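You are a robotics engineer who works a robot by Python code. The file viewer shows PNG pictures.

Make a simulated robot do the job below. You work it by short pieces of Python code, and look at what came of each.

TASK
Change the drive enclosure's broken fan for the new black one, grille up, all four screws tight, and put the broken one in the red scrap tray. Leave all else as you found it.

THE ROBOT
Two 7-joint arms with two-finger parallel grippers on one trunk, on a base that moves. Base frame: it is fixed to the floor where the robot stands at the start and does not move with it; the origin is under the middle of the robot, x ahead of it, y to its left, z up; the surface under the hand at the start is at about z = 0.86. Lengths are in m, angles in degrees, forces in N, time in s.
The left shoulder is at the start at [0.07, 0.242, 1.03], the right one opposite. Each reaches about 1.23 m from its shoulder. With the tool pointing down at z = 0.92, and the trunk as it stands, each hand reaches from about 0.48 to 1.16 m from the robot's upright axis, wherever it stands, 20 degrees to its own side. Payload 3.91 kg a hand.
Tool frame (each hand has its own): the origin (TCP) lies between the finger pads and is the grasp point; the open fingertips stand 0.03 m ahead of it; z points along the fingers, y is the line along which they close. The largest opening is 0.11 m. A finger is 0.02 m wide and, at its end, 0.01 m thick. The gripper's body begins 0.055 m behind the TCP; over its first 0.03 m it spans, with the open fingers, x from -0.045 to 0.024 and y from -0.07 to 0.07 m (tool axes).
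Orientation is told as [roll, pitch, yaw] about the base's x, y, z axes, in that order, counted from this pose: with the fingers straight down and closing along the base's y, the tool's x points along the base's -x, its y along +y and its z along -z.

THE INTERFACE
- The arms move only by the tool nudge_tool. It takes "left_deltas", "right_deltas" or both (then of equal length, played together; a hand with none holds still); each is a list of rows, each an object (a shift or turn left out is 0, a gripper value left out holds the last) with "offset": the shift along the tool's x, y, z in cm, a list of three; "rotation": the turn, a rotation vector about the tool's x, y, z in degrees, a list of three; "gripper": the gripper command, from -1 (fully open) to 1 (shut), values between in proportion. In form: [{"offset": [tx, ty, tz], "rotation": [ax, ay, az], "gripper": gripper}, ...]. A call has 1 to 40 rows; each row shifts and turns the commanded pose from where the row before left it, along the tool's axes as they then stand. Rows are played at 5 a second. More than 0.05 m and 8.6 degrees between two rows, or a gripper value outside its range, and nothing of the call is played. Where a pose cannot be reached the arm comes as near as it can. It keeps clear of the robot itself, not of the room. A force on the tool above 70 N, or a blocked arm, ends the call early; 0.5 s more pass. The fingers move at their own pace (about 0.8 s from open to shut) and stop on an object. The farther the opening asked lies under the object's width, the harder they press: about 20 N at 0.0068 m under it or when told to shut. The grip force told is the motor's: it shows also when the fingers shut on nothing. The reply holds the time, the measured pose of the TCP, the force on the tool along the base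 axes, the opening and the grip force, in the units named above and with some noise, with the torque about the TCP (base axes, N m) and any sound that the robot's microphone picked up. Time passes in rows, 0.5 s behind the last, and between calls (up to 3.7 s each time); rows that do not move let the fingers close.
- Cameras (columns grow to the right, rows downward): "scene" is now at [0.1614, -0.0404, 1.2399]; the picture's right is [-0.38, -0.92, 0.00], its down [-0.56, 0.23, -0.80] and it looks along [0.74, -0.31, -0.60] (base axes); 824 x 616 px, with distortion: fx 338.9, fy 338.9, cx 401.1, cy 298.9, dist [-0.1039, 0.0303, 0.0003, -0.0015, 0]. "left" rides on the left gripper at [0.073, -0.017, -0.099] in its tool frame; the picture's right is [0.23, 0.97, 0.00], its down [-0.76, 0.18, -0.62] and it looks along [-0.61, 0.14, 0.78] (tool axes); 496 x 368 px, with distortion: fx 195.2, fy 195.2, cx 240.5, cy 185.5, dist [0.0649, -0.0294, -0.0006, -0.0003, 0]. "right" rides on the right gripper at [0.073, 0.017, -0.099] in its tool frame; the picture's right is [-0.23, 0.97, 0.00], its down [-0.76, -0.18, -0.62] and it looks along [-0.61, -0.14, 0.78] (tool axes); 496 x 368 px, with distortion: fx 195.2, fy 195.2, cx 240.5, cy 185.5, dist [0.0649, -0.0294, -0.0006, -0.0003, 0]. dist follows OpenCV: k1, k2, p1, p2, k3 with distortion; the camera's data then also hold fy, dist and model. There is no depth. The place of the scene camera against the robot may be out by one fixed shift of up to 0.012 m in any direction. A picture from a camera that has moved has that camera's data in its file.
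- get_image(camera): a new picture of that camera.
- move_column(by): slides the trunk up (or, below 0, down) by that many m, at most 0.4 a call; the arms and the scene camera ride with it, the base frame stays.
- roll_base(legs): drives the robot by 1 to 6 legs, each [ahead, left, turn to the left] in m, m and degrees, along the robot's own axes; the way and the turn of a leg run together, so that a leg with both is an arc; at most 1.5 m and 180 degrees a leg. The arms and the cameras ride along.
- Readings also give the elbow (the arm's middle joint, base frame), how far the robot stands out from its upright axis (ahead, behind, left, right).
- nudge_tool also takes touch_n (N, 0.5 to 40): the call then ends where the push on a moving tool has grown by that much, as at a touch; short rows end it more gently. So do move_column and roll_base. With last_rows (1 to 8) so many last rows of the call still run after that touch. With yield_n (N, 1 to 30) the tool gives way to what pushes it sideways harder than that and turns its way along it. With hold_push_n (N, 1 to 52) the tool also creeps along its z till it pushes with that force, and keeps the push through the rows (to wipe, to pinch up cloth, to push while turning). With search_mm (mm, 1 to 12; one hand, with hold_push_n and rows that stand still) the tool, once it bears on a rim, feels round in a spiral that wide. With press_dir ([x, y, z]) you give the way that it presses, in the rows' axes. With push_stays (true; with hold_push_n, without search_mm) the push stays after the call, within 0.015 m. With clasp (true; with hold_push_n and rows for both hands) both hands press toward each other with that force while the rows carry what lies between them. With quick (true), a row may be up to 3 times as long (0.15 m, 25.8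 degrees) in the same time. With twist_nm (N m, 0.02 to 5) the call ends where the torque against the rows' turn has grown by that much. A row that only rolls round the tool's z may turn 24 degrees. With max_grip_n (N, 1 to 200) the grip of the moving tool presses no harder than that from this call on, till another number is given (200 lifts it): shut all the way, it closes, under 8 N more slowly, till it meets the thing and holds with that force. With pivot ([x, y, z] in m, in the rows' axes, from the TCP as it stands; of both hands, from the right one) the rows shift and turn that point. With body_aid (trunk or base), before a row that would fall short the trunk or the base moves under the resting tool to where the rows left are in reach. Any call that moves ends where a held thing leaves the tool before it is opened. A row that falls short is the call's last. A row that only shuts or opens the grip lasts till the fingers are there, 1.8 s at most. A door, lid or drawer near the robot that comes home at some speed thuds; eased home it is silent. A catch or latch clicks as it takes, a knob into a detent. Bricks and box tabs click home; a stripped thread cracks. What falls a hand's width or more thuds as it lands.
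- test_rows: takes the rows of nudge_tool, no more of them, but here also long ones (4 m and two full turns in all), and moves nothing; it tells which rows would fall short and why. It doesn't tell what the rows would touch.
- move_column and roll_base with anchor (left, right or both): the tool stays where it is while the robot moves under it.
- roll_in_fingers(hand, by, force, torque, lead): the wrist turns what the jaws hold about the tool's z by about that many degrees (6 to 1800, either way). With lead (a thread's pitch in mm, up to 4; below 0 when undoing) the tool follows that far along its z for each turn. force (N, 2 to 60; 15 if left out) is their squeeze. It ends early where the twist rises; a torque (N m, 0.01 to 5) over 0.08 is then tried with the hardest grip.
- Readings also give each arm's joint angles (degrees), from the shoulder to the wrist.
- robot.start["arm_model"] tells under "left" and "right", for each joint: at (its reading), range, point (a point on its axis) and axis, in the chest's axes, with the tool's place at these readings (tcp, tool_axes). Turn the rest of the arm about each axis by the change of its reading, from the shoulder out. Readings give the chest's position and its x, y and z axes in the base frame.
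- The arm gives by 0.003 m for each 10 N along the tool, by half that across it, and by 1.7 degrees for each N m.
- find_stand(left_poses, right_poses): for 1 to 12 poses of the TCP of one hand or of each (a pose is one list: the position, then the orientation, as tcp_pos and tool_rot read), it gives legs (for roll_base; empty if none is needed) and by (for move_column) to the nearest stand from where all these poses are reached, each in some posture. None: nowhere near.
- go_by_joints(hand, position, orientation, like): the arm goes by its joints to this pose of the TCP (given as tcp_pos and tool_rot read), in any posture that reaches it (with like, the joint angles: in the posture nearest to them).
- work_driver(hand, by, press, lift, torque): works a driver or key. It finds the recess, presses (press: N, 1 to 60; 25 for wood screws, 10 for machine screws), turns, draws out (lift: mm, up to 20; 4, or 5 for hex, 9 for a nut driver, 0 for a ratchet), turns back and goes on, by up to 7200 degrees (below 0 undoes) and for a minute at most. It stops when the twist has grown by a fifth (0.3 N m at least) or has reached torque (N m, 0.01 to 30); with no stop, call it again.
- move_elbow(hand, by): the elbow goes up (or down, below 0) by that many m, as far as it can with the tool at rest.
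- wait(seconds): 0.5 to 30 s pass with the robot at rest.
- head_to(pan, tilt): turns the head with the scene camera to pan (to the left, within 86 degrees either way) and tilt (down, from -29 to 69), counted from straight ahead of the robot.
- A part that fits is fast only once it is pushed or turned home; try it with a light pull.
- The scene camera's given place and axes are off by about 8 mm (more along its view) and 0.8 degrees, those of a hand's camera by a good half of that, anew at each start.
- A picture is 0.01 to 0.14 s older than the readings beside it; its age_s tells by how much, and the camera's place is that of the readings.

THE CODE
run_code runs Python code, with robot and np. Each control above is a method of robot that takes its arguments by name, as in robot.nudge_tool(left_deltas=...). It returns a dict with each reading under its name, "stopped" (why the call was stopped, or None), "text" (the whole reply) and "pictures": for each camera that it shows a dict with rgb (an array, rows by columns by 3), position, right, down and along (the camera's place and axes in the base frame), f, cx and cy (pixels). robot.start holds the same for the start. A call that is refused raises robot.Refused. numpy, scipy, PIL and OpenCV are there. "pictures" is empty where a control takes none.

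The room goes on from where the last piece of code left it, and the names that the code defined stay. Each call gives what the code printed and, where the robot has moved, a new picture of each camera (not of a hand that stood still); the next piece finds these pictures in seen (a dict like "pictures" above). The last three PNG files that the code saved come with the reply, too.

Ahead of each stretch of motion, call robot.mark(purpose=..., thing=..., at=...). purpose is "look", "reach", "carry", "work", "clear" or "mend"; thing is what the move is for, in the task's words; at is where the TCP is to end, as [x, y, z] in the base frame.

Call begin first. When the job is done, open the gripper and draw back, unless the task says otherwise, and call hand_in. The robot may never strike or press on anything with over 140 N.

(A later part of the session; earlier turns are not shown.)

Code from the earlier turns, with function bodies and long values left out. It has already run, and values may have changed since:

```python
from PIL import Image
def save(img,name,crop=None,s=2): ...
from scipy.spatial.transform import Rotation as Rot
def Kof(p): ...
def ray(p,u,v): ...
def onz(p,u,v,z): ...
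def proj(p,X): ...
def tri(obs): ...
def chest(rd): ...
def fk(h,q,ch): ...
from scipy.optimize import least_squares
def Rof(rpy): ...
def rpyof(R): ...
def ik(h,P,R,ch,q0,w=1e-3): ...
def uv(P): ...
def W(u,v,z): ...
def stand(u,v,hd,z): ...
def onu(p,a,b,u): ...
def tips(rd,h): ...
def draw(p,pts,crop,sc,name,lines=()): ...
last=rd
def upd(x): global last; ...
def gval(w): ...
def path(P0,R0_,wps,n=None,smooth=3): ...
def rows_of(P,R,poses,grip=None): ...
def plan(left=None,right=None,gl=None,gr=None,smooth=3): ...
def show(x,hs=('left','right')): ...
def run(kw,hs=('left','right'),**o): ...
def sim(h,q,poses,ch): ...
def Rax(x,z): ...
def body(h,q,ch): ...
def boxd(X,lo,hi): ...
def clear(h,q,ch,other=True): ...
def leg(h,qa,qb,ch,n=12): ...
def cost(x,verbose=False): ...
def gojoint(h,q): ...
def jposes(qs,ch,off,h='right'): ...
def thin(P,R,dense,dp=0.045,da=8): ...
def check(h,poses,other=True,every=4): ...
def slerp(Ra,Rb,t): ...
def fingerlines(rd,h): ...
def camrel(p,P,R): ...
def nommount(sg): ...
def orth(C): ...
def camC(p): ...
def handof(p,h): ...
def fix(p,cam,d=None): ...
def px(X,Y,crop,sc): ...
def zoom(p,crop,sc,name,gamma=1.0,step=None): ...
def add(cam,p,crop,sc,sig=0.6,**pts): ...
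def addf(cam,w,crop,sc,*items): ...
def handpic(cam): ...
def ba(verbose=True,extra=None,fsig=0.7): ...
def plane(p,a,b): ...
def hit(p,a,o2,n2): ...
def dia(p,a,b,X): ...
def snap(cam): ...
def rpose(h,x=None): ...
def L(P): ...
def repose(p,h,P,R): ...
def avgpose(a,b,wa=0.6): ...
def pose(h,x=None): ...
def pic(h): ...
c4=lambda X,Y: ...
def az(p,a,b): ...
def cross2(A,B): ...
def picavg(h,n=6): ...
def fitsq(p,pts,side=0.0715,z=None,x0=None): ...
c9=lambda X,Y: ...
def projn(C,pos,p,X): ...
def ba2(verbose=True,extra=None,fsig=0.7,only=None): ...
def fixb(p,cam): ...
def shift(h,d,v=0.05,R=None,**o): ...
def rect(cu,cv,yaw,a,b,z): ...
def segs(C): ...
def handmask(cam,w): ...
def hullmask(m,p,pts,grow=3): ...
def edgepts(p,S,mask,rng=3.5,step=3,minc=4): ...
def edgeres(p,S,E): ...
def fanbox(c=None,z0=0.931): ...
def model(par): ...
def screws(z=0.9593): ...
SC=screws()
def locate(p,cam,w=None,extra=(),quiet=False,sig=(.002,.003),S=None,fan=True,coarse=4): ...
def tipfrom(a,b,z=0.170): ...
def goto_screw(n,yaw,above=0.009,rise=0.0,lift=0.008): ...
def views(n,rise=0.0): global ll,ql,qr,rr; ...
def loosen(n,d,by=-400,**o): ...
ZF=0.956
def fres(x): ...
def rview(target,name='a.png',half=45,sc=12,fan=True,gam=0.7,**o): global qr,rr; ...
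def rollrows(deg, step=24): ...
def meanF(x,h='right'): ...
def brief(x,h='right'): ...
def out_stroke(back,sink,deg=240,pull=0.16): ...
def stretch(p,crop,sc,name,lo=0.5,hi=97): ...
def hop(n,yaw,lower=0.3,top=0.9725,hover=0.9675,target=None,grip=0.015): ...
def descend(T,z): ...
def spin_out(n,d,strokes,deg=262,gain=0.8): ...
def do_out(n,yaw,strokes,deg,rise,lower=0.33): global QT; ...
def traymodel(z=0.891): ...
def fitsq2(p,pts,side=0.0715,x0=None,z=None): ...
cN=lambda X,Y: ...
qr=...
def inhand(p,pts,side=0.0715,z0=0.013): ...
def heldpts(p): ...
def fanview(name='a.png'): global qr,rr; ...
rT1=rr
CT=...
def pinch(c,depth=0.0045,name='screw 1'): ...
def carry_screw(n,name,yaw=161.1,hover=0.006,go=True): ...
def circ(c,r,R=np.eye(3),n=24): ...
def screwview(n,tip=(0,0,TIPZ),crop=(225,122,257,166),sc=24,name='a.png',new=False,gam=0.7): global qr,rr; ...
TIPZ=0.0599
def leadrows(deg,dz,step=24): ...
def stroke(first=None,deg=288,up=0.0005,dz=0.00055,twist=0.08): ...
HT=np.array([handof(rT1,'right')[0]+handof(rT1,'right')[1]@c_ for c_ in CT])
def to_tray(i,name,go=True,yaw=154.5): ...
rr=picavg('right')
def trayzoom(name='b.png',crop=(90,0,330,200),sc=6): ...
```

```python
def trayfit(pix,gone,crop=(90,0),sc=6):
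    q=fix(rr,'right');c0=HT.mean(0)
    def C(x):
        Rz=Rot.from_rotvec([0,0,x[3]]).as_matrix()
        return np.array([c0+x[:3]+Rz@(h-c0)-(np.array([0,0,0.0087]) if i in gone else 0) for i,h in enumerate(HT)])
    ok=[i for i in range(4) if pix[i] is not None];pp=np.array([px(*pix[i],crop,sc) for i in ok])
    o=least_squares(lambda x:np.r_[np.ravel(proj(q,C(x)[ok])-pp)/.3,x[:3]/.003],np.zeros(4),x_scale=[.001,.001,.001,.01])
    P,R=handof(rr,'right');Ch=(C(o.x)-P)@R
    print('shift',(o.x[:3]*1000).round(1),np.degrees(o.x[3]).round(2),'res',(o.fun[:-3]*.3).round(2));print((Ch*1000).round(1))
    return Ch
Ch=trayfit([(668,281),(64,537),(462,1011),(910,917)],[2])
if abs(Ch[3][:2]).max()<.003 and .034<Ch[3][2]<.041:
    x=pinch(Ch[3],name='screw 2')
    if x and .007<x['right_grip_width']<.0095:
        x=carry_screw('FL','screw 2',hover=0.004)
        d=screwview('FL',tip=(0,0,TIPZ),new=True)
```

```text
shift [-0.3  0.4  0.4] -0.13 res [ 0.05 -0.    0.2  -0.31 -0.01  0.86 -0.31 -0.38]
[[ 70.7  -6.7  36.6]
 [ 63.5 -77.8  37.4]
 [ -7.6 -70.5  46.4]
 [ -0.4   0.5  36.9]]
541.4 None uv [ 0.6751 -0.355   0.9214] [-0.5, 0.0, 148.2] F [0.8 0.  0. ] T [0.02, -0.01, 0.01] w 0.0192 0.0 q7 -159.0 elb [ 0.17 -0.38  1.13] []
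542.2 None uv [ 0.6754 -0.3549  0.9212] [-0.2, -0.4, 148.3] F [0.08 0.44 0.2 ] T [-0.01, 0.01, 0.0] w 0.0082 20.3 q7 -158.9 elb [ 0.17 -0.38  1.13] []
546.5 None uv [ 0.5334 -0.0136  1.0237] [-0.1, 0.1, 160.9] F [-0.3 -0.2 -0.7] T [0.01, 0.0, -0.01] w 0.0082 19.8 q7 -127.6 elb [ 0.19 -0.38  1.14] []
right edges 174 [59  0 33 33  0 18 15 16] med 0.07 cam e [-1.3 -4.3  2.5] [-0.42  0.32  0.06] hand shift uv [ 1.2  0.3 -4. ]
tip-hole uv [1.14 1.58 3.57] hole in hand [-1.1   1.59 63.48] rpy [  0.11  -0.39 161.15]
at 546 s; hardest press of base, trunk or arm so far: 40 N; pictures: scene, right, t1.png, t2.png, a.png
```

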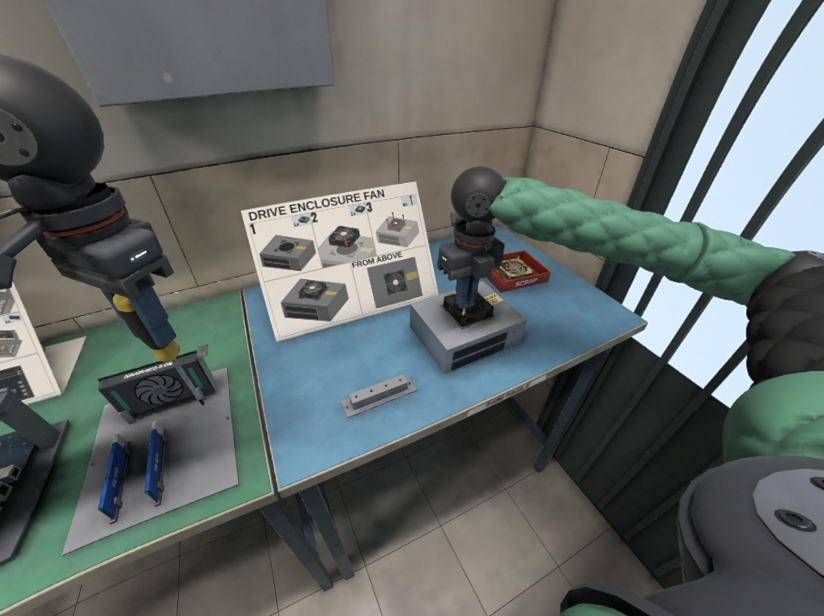

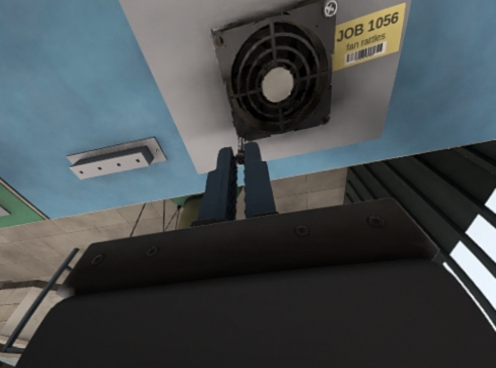

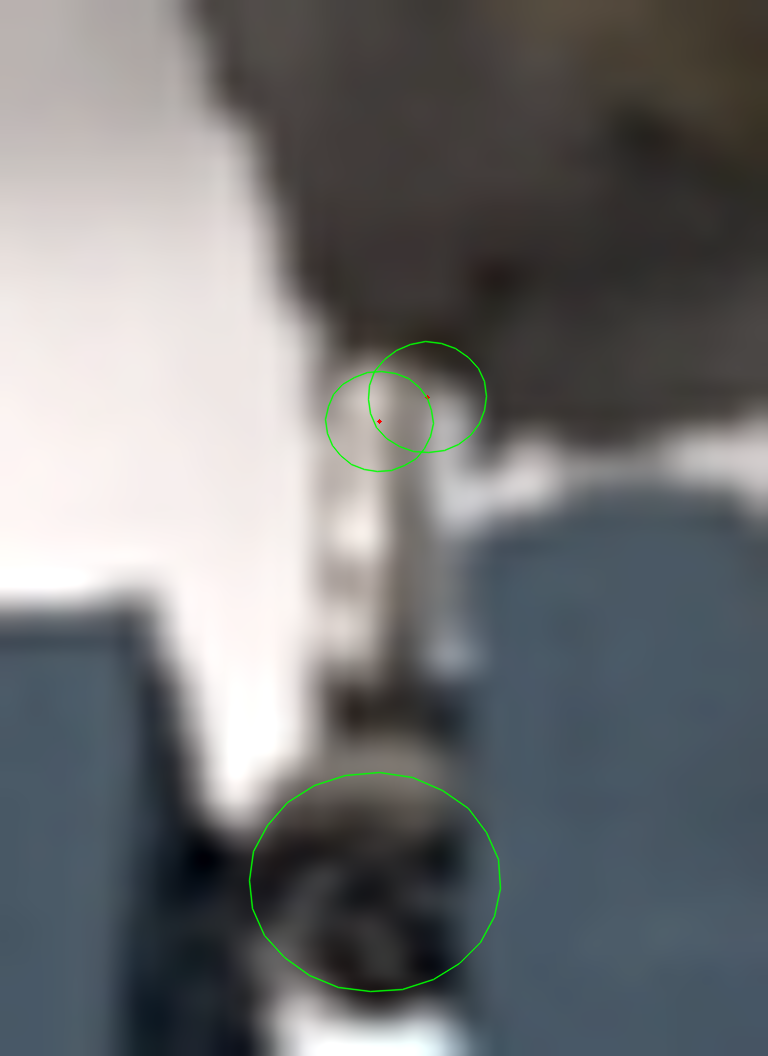

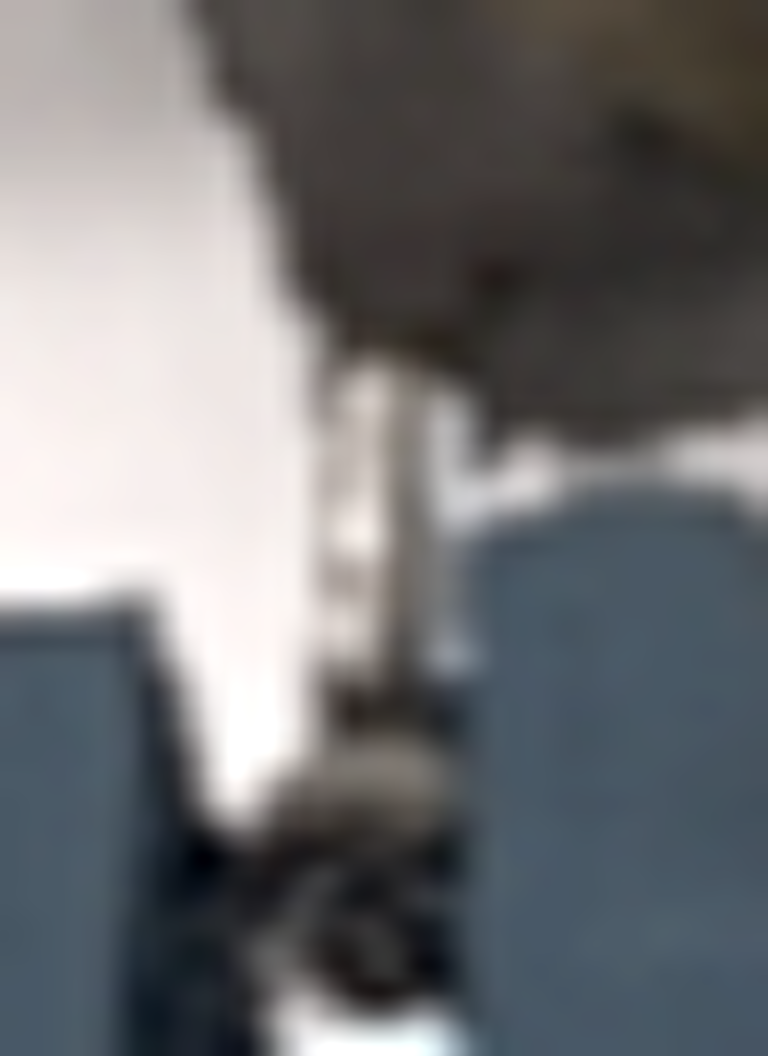

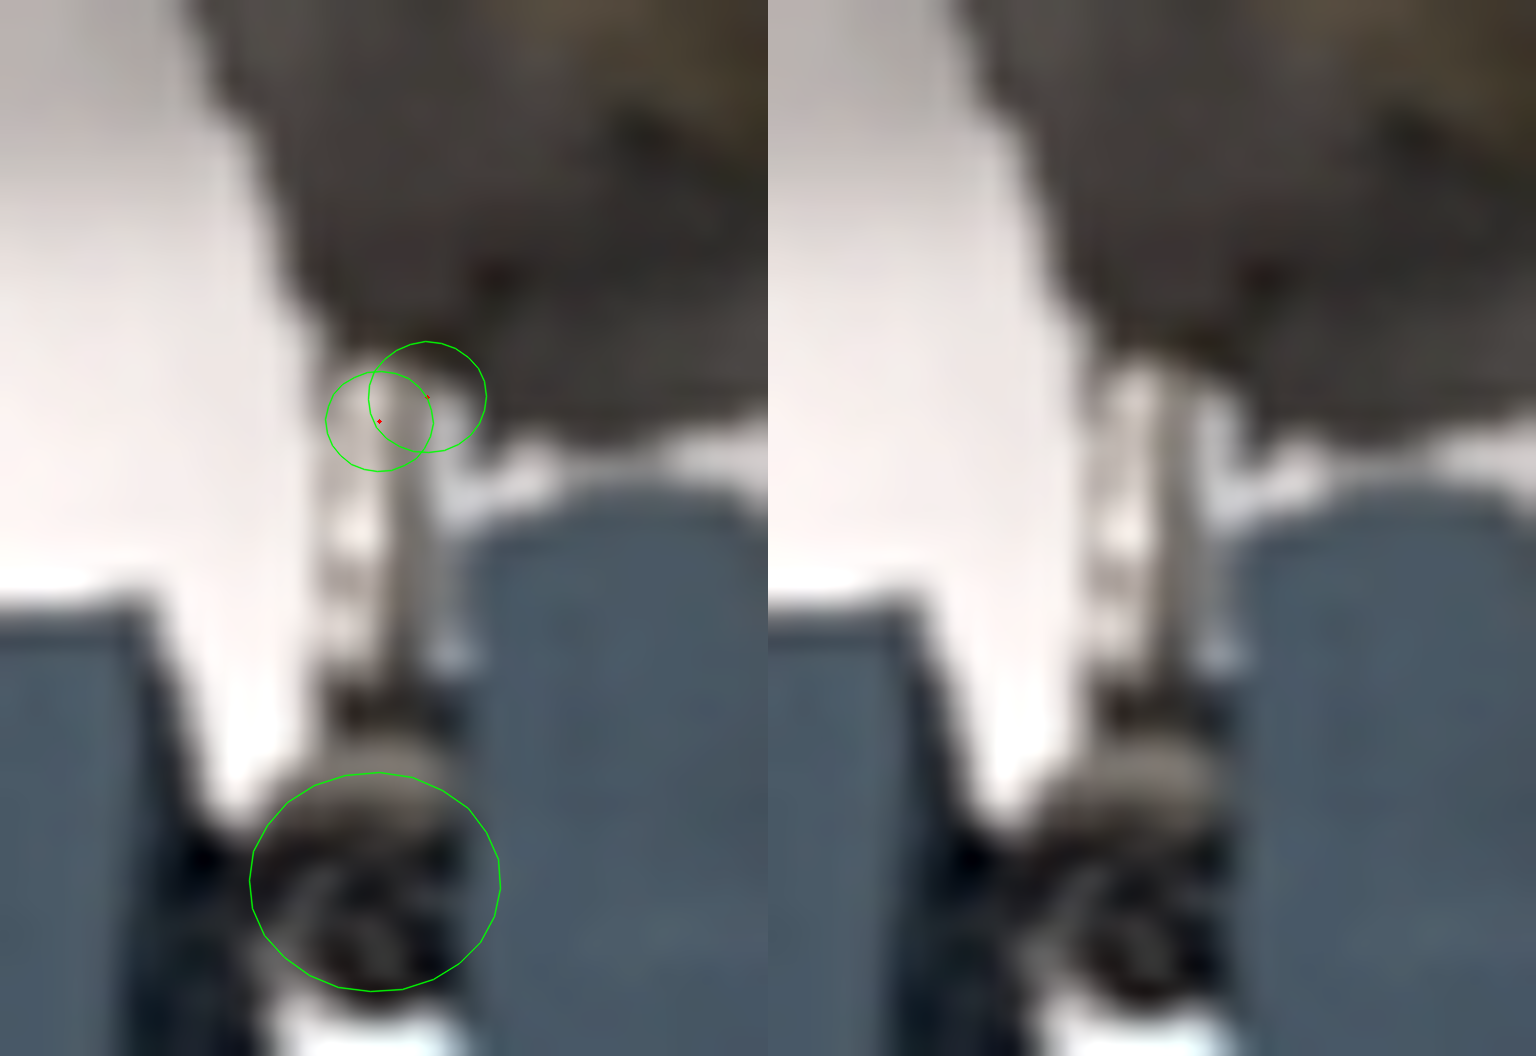

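```python
robot.mark(purpose='carry',thing='screw 2',at=L(np.r_[SC['FL'][:2],ZF+0.0317+.0035]))
x=upd(robot.nudge_tool(right_deltas=[{'offset':[-0.13,0.10,0.08]},{'offset':[0,0,0.08]}]));brief(x)
def screwview(n,tip=(0,0,TIPZ),crop=(225,122,257,166),sc=18,name='a.png',new=False,gam=0.7):
    global rr,qr
    if new: rr=picavg('right',10)
    qr=locate(rr,'right',sig=(.004,.003));P,R=qr['hand']
    T=P+R@np.array(tip);H=np.r_[SC[n][:2],ZF]
    q=dict(qr);g=(q['rgb']/255.)**gam;sub=g[crop[1]:crop[3],crop[0]:crop[2]];g=np.clip((g-sub.min())/(np.percentile(sub,99)-sub.min()),0,1);q['rgb']=(255*g).astype(np.uint8)
    draw(q,[T,H],crop,sc,name,lines=[circ(T,.002,R),circ(H,.00225),circ(P+R@np.array([tip[0],tip[1],tip[2]-.0333]),.004,R)]);a=np.array(Image.open(name))
    draw(q,[],crop,sc,name);b=np.array(Image.open(name))
    Image.fromarray(np.hstack([a,b])).save(name)
    hh=R.T@(H-P)
    print('tip-hole uv',(uv(T-H)*1000).round(2),'hole in hand',(hh*1000).round(2),'rpy',rpyof(R).round(2))
    return hh
hh=screwview('FL',tip=(0.0003,0.0006,0.0595),new=True)
```

```text
547.0 None uv [ 0.5314 -0.0155  1.0217] [-0.1, 0.1, 160.9] F [ 0.5 -0.2  0. ] T [0.01, -0.02, 0.04] w 0.0082 20.1 q7 -127.8 elb [ 0.19 -0.37  1.14] []
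right edges 173 [58  0 33 33  0 16 14 19] med 0.08 cam e [-1.9 -4.   2.7] [-0.43  0.45  0.07] hand shift uv [ 0.8  0.7 -4. ]
tip-hole uv [-0.53 -0.53  2.24] hole in hand [ 0.85  0.06 61.73] rpy [  0.16  -0.42 161.17]
at 547 s; hardest press of base, trunk or arm so far: 40 N; pictures: scene, a.png
```

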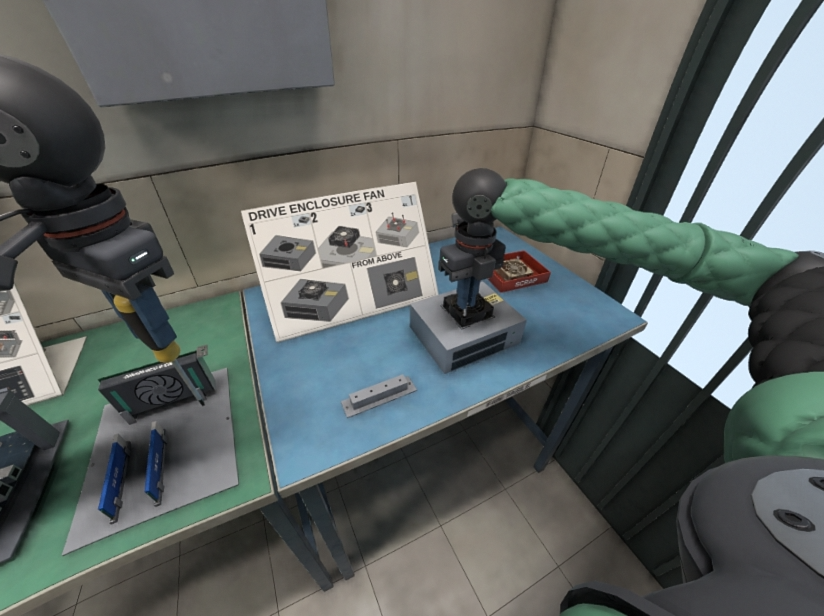

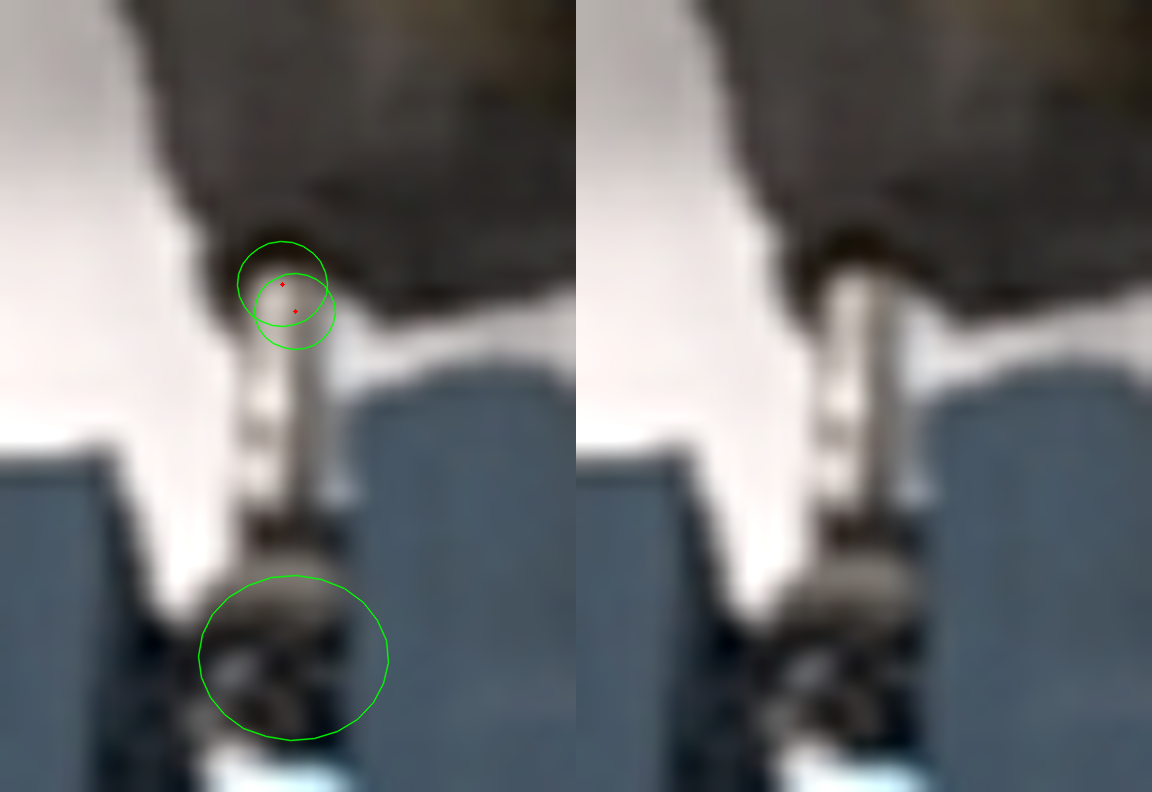

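```python
def feed(n,name,dx,dy,total):
    robot.mark(purpose='carry',thing=name,at=L(np.r_[SC[n][:2],ZF+0.0317+.0035]))
    st=np.array([.08,.12,.15,.2,.3,.4,.45,.45,.35,.25,.15,.1,.1]);st[3:10]*=(total*100-st.sum()+st[3:10].sum())/st[3:10].sum()
    rows=[{'offset':[0,0,float(a)]} for a in st];rows[0]['offset'][:2]=[dx*100,dy*100]
    x=upd(robot.nudge_tool(right_deltas=rows,touch_n=3));brief(x);return x
x=feed('FL','screw 2',0.00045,-0.0005,0.0308)
hh=screwview('FL',tip=(0,0,0.0595),new=True,crop=(225,130,257,174))
```

```text
550.5 stopped in row 13 (right hand): the force on the tool changed by as much as was asked; the commanded pose now lies on the row's line, as far along as the tool got uv [ 0.5328 -0.0159  0.9907] [0.1, 0.2, 161.0] F [-0.9 -2.9  0.9] T [-0.05, 0.03, 0.04] w 0.0082 19.7 q7 -128.1 elb [ 0.18 -0.38  1.13] ["stopped in row 13 (right hand): the force on the tool changed by as much as was asked; the commanded pose now lies on the row's line, as far along as the tool got"]
right edges 150 [59  0 34 33  0  0  5 19] med 0.07 cam e [8.1 3.  3.1] [ 1.58 -2.19 -0.33] hand shift uv [-2.1 -2.8 -2.5]
tip-hole uv [ -0.09  -1.81 -27.11] hole in hand [ 1.02 -2.48 32.46] rpy [ -1.43   2.1  159.84]
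at 550 s; hardest press of base, trunk or arm so far: 40 N; pictures: scene, right, a.png
```

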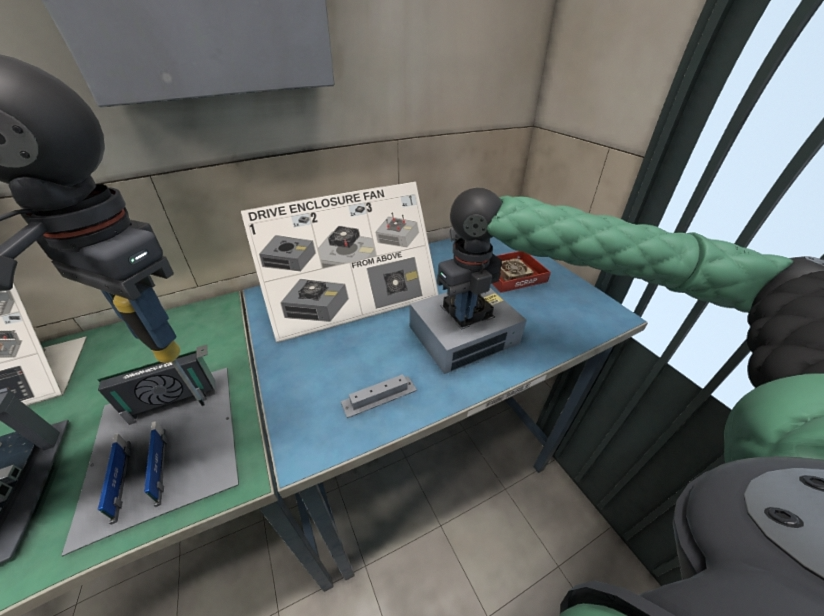

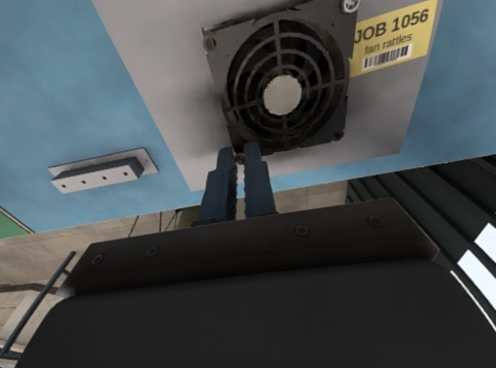

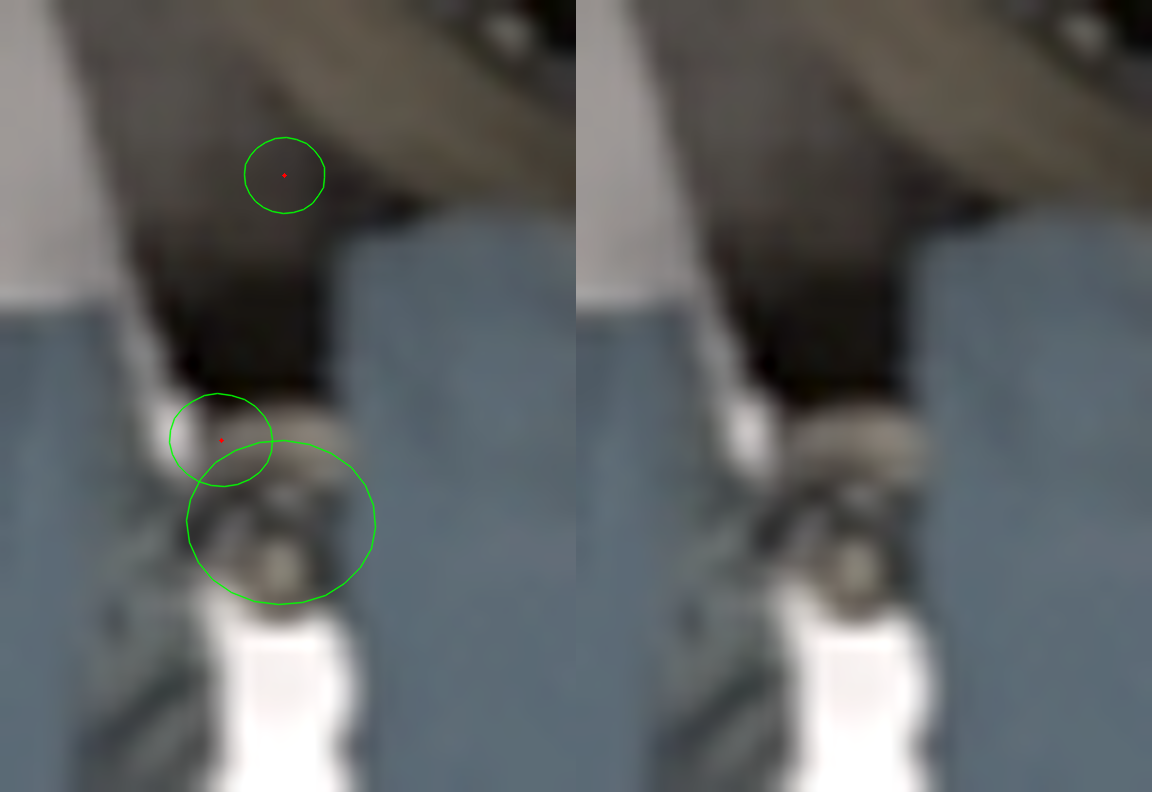

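```python
def run_down(name,piv=(0,0,0),n=4):
    P,R=rpose('right');F=np.array(last['right_ft_force'],float)
    rows=leadrows(288,0.0008)+[{},{},{}]
    o=R.T@np.r_[np.clip(F[:2]*0.00015,-.0006,.0006),0]*100;rows[0]['offset']=[float(a) for a in np.array(rows[0]['offset'])+o]
    robot.mark(purpose='work',thing=name+' (start it by hand)',at=L(P))
    x=upd(robot.nudge_tool(right_deltas=rows,pivot=list(piv)));brief(x);f1=meanF(x)
    if x['stopped']: return None
    x=upd(robot.nudge_tool(right_deltas=[{'offset':[0,0,-0.15]},{},{},{}]));brief(x);f2=meanF(x)
    if f2[2]>-1.3: print('not holding?');return None
    robot.mark(purpose='work',thing=name+' (run it down by hand)',at=L(P))
    x=stroke(first=np.r_[np.clip(f2[:2]*0.00015,-.0006,.0006),-0.0009],up=0)
    for i in range(n-1):
        if not x: return None
        x=stroke(up=(0.0004,0.0004,0.0002,0.0004)[i],twist=0.07 if i>=2 else 0.08)
    return x
x=run_down('screw 2',(-0.0003,0,0))
d=rview(SC['FL'],half=25,sc=18)
```

```text
553.8 None uv [ 0.5326 -0.0159  0.9904] [0.3, 0.0, -127.3] F [-3.06 -1.33  2.7 ] T [-0.03, 0.09, -0.01] w 0.0081 19.8 q7 159.9 elb [ 0.19 -0.37  1.11] []
554.7 None uv [ 0.5326 -0.0159  0.9904] [0.3, 0.0, -127.3] F [-3.56 -0.94  0.21] T [0.0, 0.13, 0.02] w 0.0081 19.7 q7 159.9 elb [ 0.19 -0.37  1.11] []
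not holding?
right edges 110 [39 52  0 19  0  0  0  0] med 0.05 cam e [ 0.1 -2.7  2.8] [-0.09  0.11 -0.02] hand shift uv [ 0.4  0.  -3.7]
crop (215, 121, 265, 171) fingertips z 0.9566 fingertips-target uv [-0.1 -0.3 -2.7] target in hand [ 0.3 -0.  27.3] rpy [   0.22   -0.17 -127.23]
at 555 s; hardest press of base, trunk or arm so far: 40 N; pictures: scene, right, a.png
```

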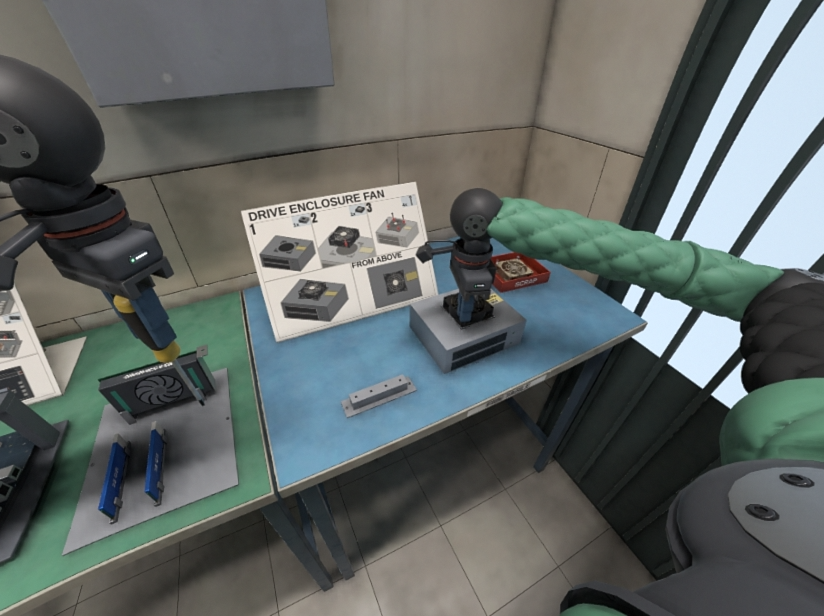

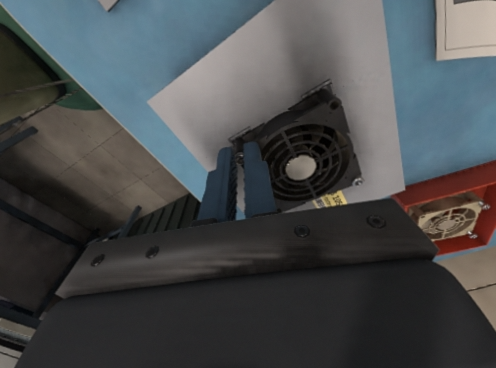

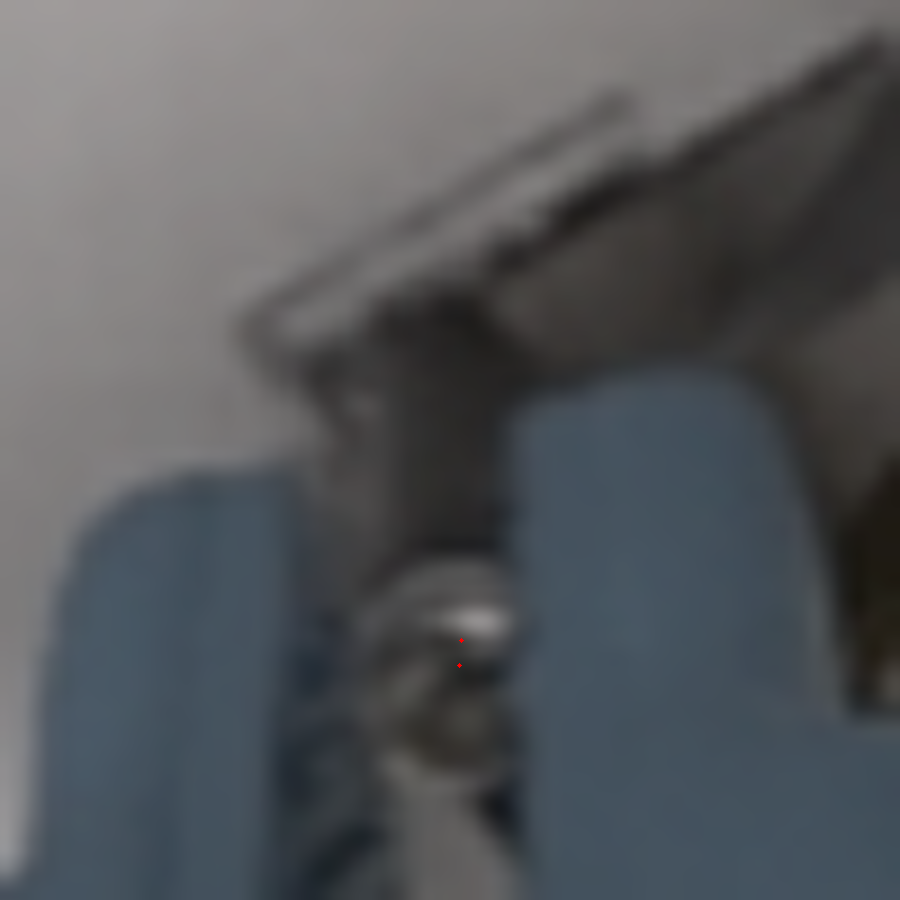

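```python
robot.mark(purpose='work',thing='screw 2 (run it down by hand)',at=L(rpose('right')[0]))
x=stroke(first=[-0.0005,-0.0001,-0.0005],up=0)
if x: x=stroke(up=0.0005)
if x: x=stroke(up=0.0004)
d=rview(SC['FL'],half=25,sc=18)
```

```text
closed F [-1.3, -2.2, 0.1] 561.7 None uv [ 0.5325 -0.0159  0.9904] [0.2, -0.1, -127.2] F [-2.7 -1.7  1.8] T [-0.02, 0.11, 0.01] w 0.008 19.9 q7 159.8 elb [ 0.18 -0.37  1.11] []
  closed F [-0.4, -0.9, 0.9] 570.3 None uv [ 0.5324 -0.0159  0.9904] [0.3, 0.2, -126.9] F [ 2.8 -1.9 -0.2] T [-0.06, -0.06, 0.01] w 0.0081 20.2 q7 159.5 elb [ 0.18 -0.37  1.11] []
  closed F [-1.3, 0.3, 2.5] 577.5 None uv [ 0.5311 -0.0142  0.99  ] [0.4, -0.2, -127.1] F [-3.1 -1.9  0.6] T [-0.01, 0.07, 0.0] w 0.008 20.0 q7 159.8 elb [ 0.18 -0.37  1.11] []
right edges 109 [39 51  0 19  0  0  0  0] med 0.05 cam e [ 1.6 -2.   2.9] [-0.05  0.06 -0.  ] hand shift uv [ 1.4 -1.2 -3.4]
crop (215, 121, 265, 171) fingertips z 0.9567 fingertips-target uv [-0.2 -0.7 -2.6] target in hand [ 0.7 -0.  27.4] rpy [   0.39   -0.28 -127.13]
at 578 s; hardest press of base, trunk or arm so far: 40 N; pictures: scene, a.png
```

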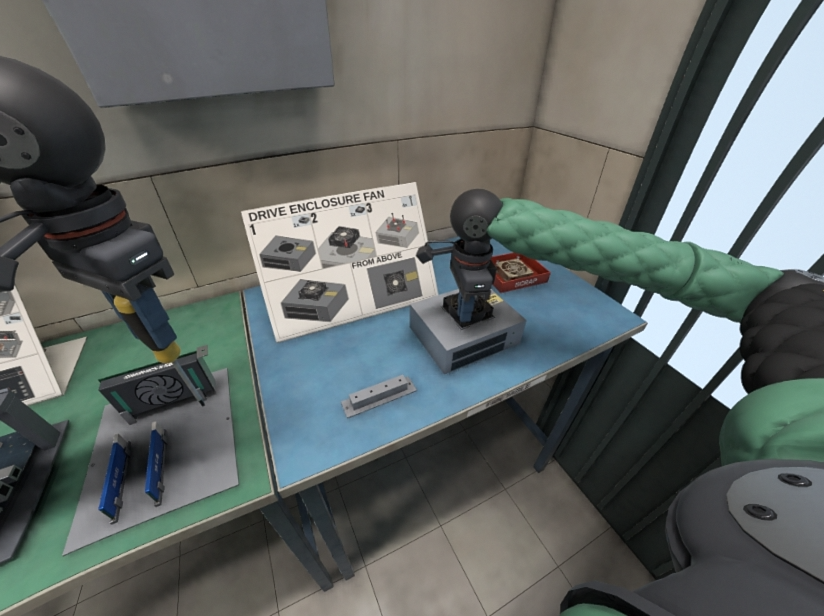

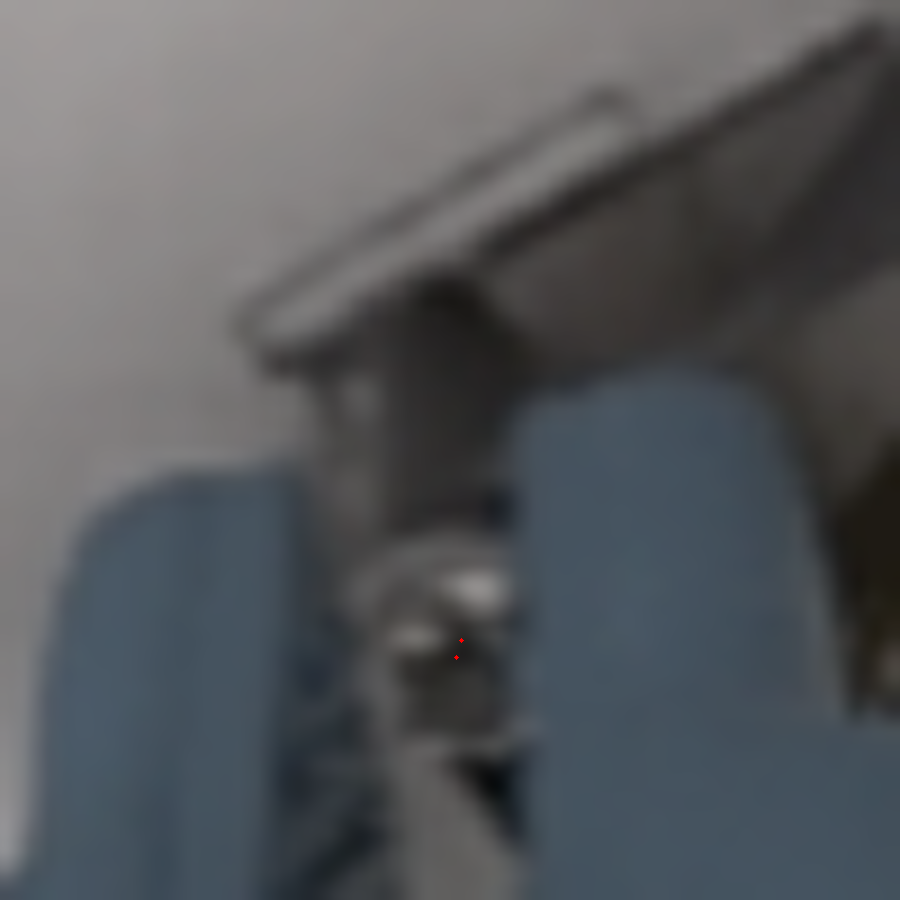

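```python
x=stroke(up=0.0006,dz=0.0005,twist=0.07)
d=rview(SC['FL'],half=25,sc=18)
if x:
    x=to_tray(1,'screw 3',yaw=148)
    rr=picavg('right');trayzoom(crop=(170,90,370,230),sc=7)
```

```text
closed F [-1.2, -2.0, 0.9] 584.7 None uv [ 0.5335 -0.0143  0.9903] [0.3, 0.0, -126.9] F [-1.5 -1.7 -0.3] T [0.0, 0.05, 0.04] w 0.0078 19.8 q7 159.6 elb [ 0.18 -0.37  1.11] []
right edges 111 [40 52  0 19  0  0  0  0] med 0.06 cam e [ 0.2 -1.5  2.9] [-0.1   0.08 -0.  ] hand shift uv [-0.1 -0.9 -3.1]
crop (215, 121, 265, 171) fingertips z 0.9576 fingertips-target uv [ 0.1 -0.1 -1.7] target in hand [ 0.1 -0.1 28.3] rpy [   0.32   -0.19 -126.85]
589.2 None uv [ 0.7533 -0.2943  0.9315] [-0.5, -0.1, 147.9] F [-0.5  0.1  1.2] T [-0.04, 0.01, 0.03] w 0.0184 0.0 q7 -155.7 elb [ 0.25 -0.35  1.1 ] []
(170, 90, 370, 230) 7 [[1149.  215.]
 [ 484.  424.]
 [ 649.  840.]
 [1175.  721.]]
at 589 s; hardest press of base, trunk or arm so far: 40 N; pictures: scene, right, a.png, b.png
```

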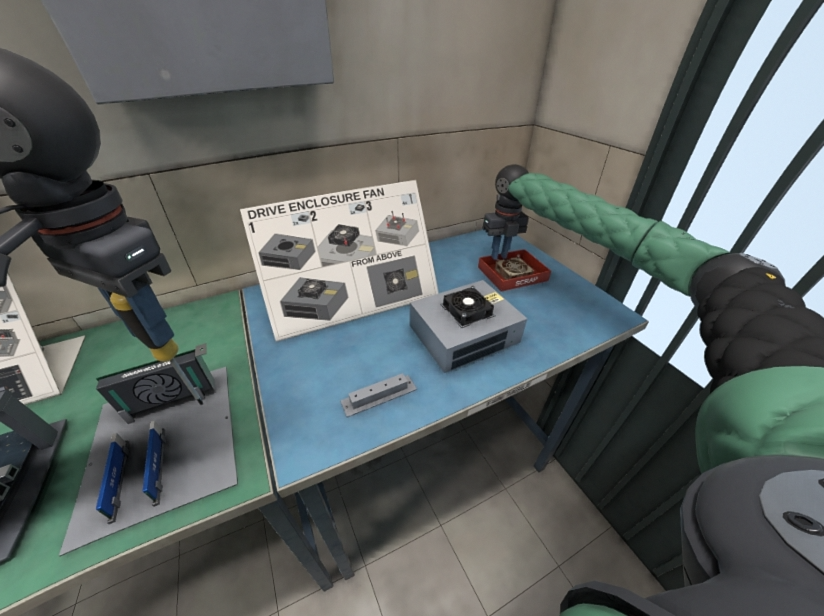

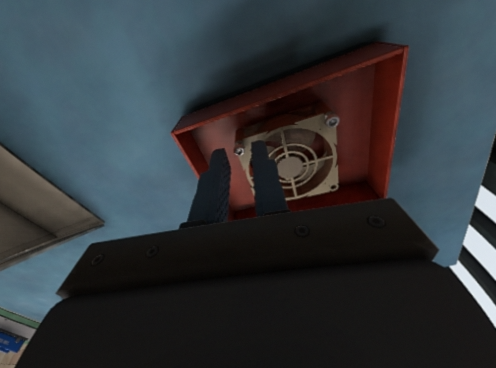

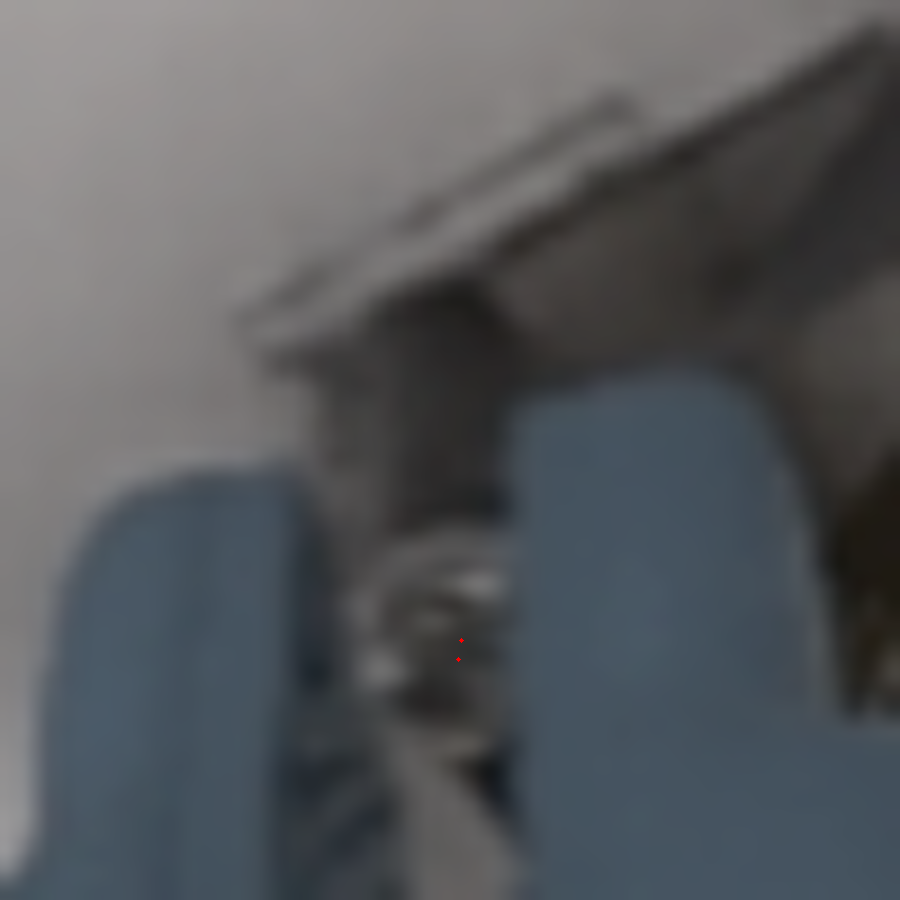

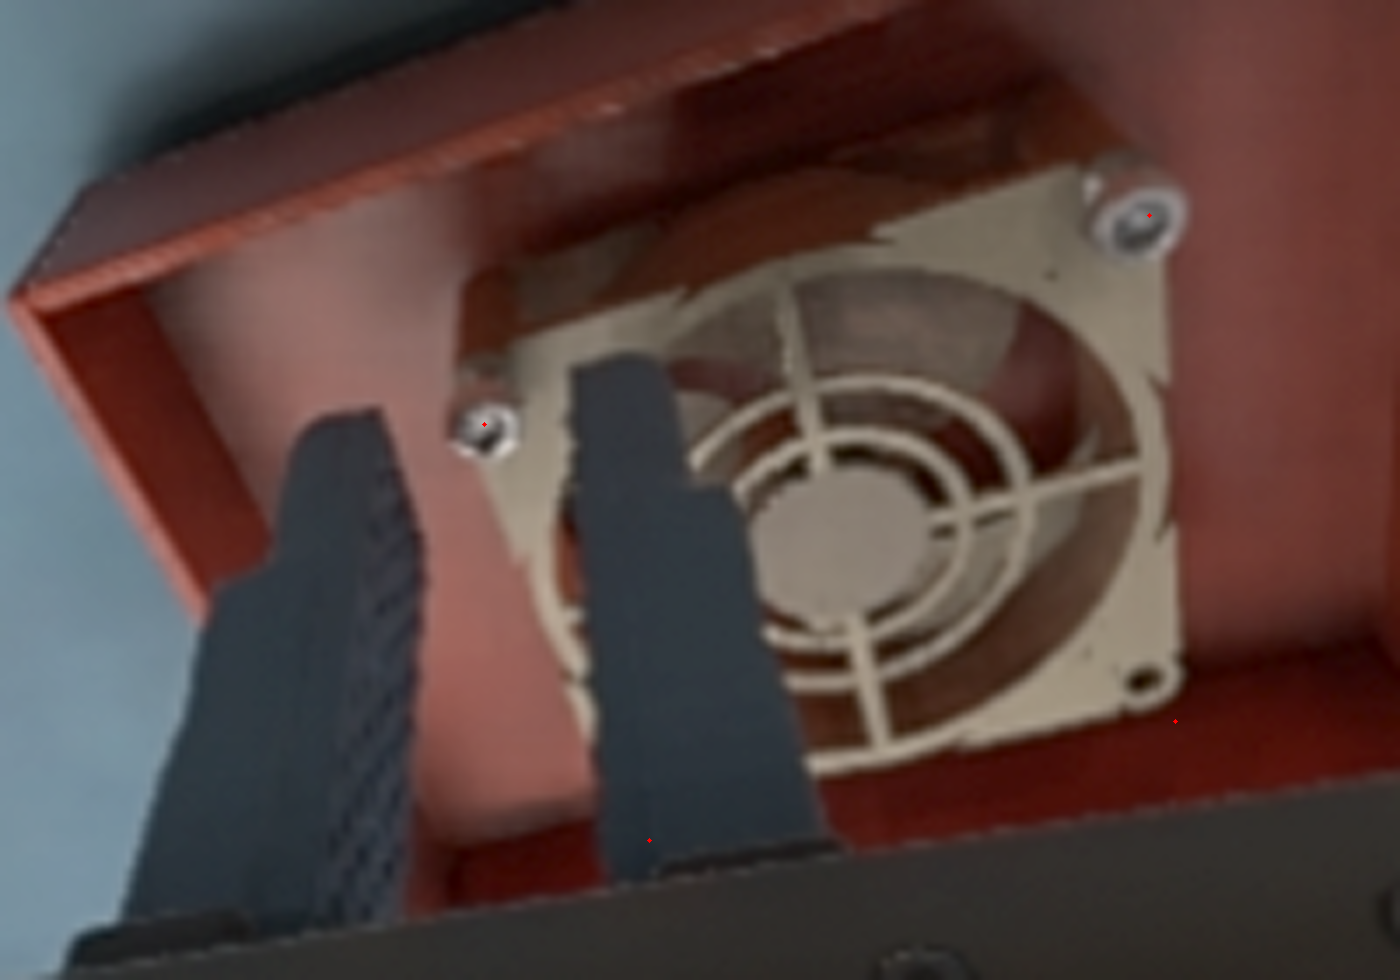

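```python
Ch=trayfit([(1141,222),(486,433),None,(1146,680)],[2,3],(170,90),7)
z0=rpose('right')[0][2]
if abs(Ch[1][:2]).max()<.003 and .034<Ch[1][2]<.041:
    x=pinch(Ch[1],depth=0.0042,name='screw 3')
    if x and .007<x['right_grip_width']<.0095:
        tz=Ch[1][2]-(z0-x['right_tcp_pos'][2])+0.0337;print('tipz',tz)
        x=carry_screw('BL','screw 3',hover=0.004)
        hh=screwview('BL',tip=(0,0,tz),new=True)
```

```text
shift [-1.3  0.9 -1.4] 0.34 res [-0.1   0.22 -0.11 -0.25  0.27 -0.  ]
[[  8.2  69.9  37.5]
 [ -0.1  -1.1  38.3]
 [-71.1   7.2  47.2]
 [-62.8  78.3  46.5]]
590.3 None uv [ 0.7548 -0.2926  0.9196] [-0.5, -0.1, 147.9] F [ 0.2 -0.3 -0.2] T [0.0, 0.02, -0.02] w 0.0184 0.0 q7 -155.6 elb [ 0.25 -0.35  1.1 ] []
590.8 None uv [ 0.7563 -0.2938  0.921 ] [-0.6, -0.2, 147.9] F [-0.02  0.39 -0.23] T [0.0, 0.01, -0.01] w 0.0083 20.3 q7 -155.6 elb [ 0.25 -0.35  1.1 ] []
tipz 0.061522949265860424
594.7 None uv [ 0.6023 -0.0156  1.0222] [0.2, 0.2, 161.0] F [-0.9  0.4  0.1] T [-0.02, 0.0, 0.03] w 0.0083 20.2 q7 -131.1 elb [ 0.24 -0.36  1.11] []
right edges 165 [27 48 47  5  0 18 10 10] med 0.06 cam e [-0.9 -3.6  3.4] [-0.21  0.07  0.02] hand shift uv [ 0.5  0.6 -4.6]
tip-hole uv [-1.03  0.55 -0.73] hole in hand [ 1.03  0.54 60.8 ] rpy [  0.24   0.01 161.04]
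at 595 s; hardest press of base, trunk or arm so far: 40 N; pictures: scene, right, a.png
```

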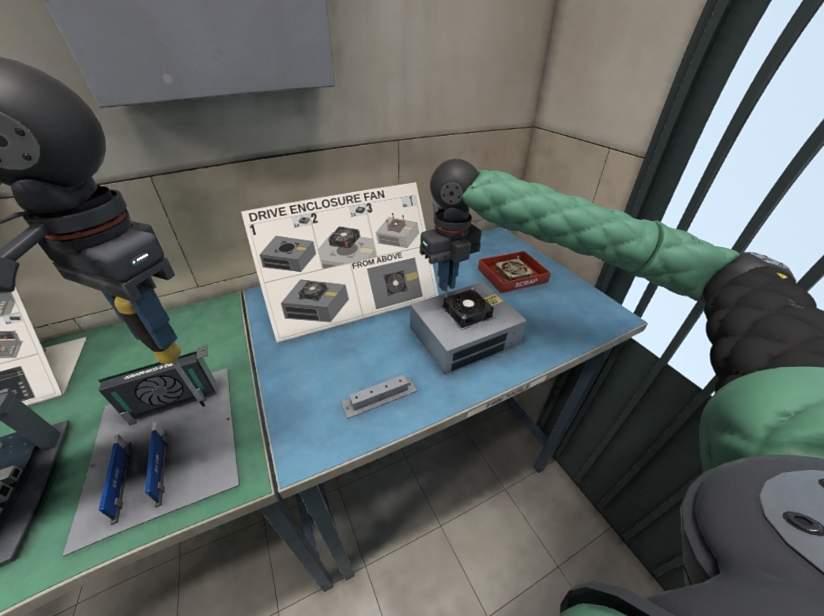

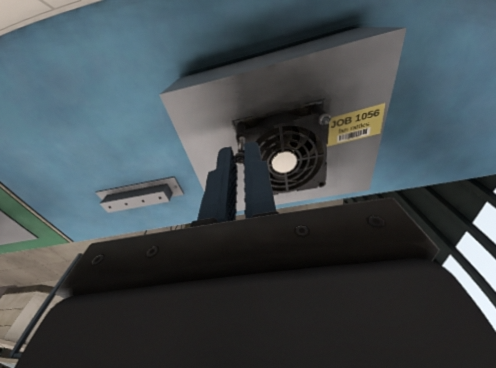

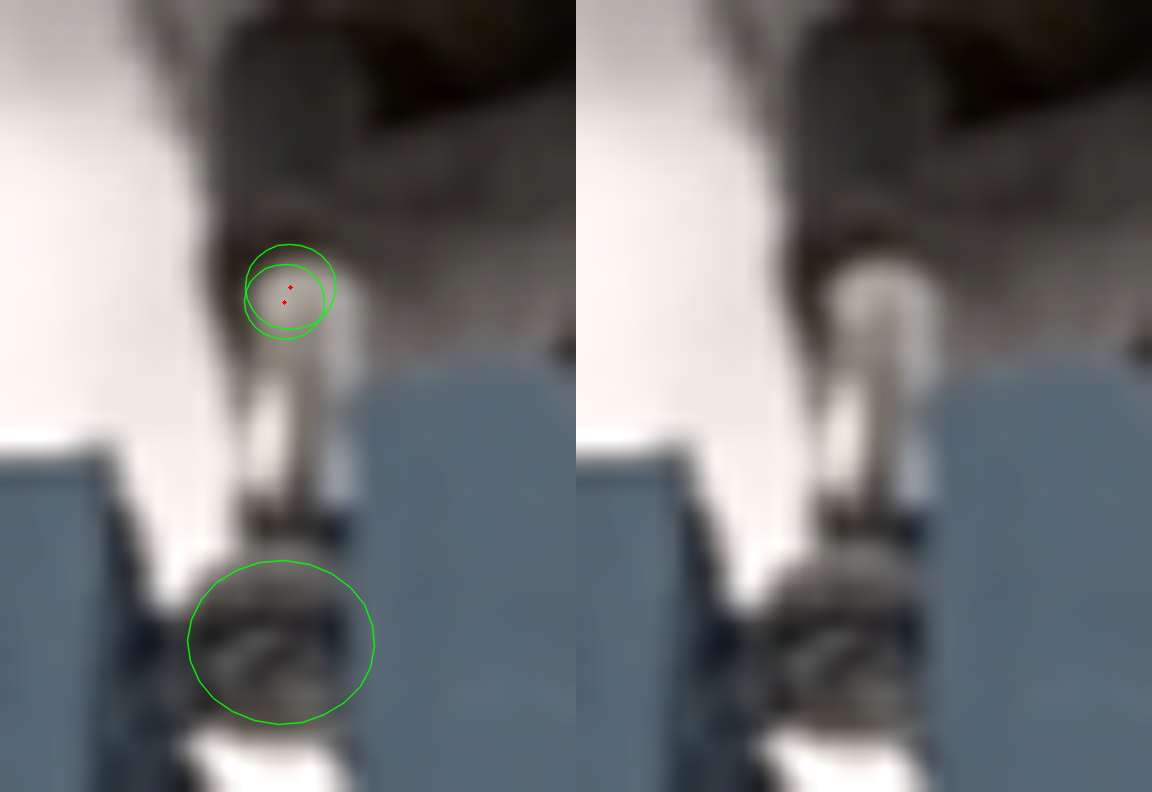

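```python
robot.mark(purpose='carry',thing='screw 3',at=L(np.r_[SC['BL'][:2],ZF+0.0317+.0035]))
x=upd(robot.nudge_tool(right_deltas=[{'offset':[0.04,-0.06,-0.03]}]));brief(x)
hh=screwview('BL',tip=(0.0006,0.001,0.0603),new=True)
```

```text
595.2 None uv [ 0.6044 -0.0154  1.0202] [0.2, 0.2, 161.0] F [-0.3 -0.4 -0.5] T [-0.01, 0.02, -0.02] w 0.0083 19.8 q7 -131.1 elb [ 0.24 -0.36  1.11] []
right edges 161 [27 47 45  3  0 18 10 11] med 0.06 cam e [-0.8 -2.1  2.8] [-0.15  0.12 -0.01] hand shift uv [-0.3  0.6 -3.3]
tip-hole uv [ 0.28 -0.53  0.69] hole in hand [ 0.31  0.47 60.99] rpy [  0.26   0.02 161.03]
at 595 s; hardest press of base, trunk or arm so far: 40 N; pictures: scene, a.png
```

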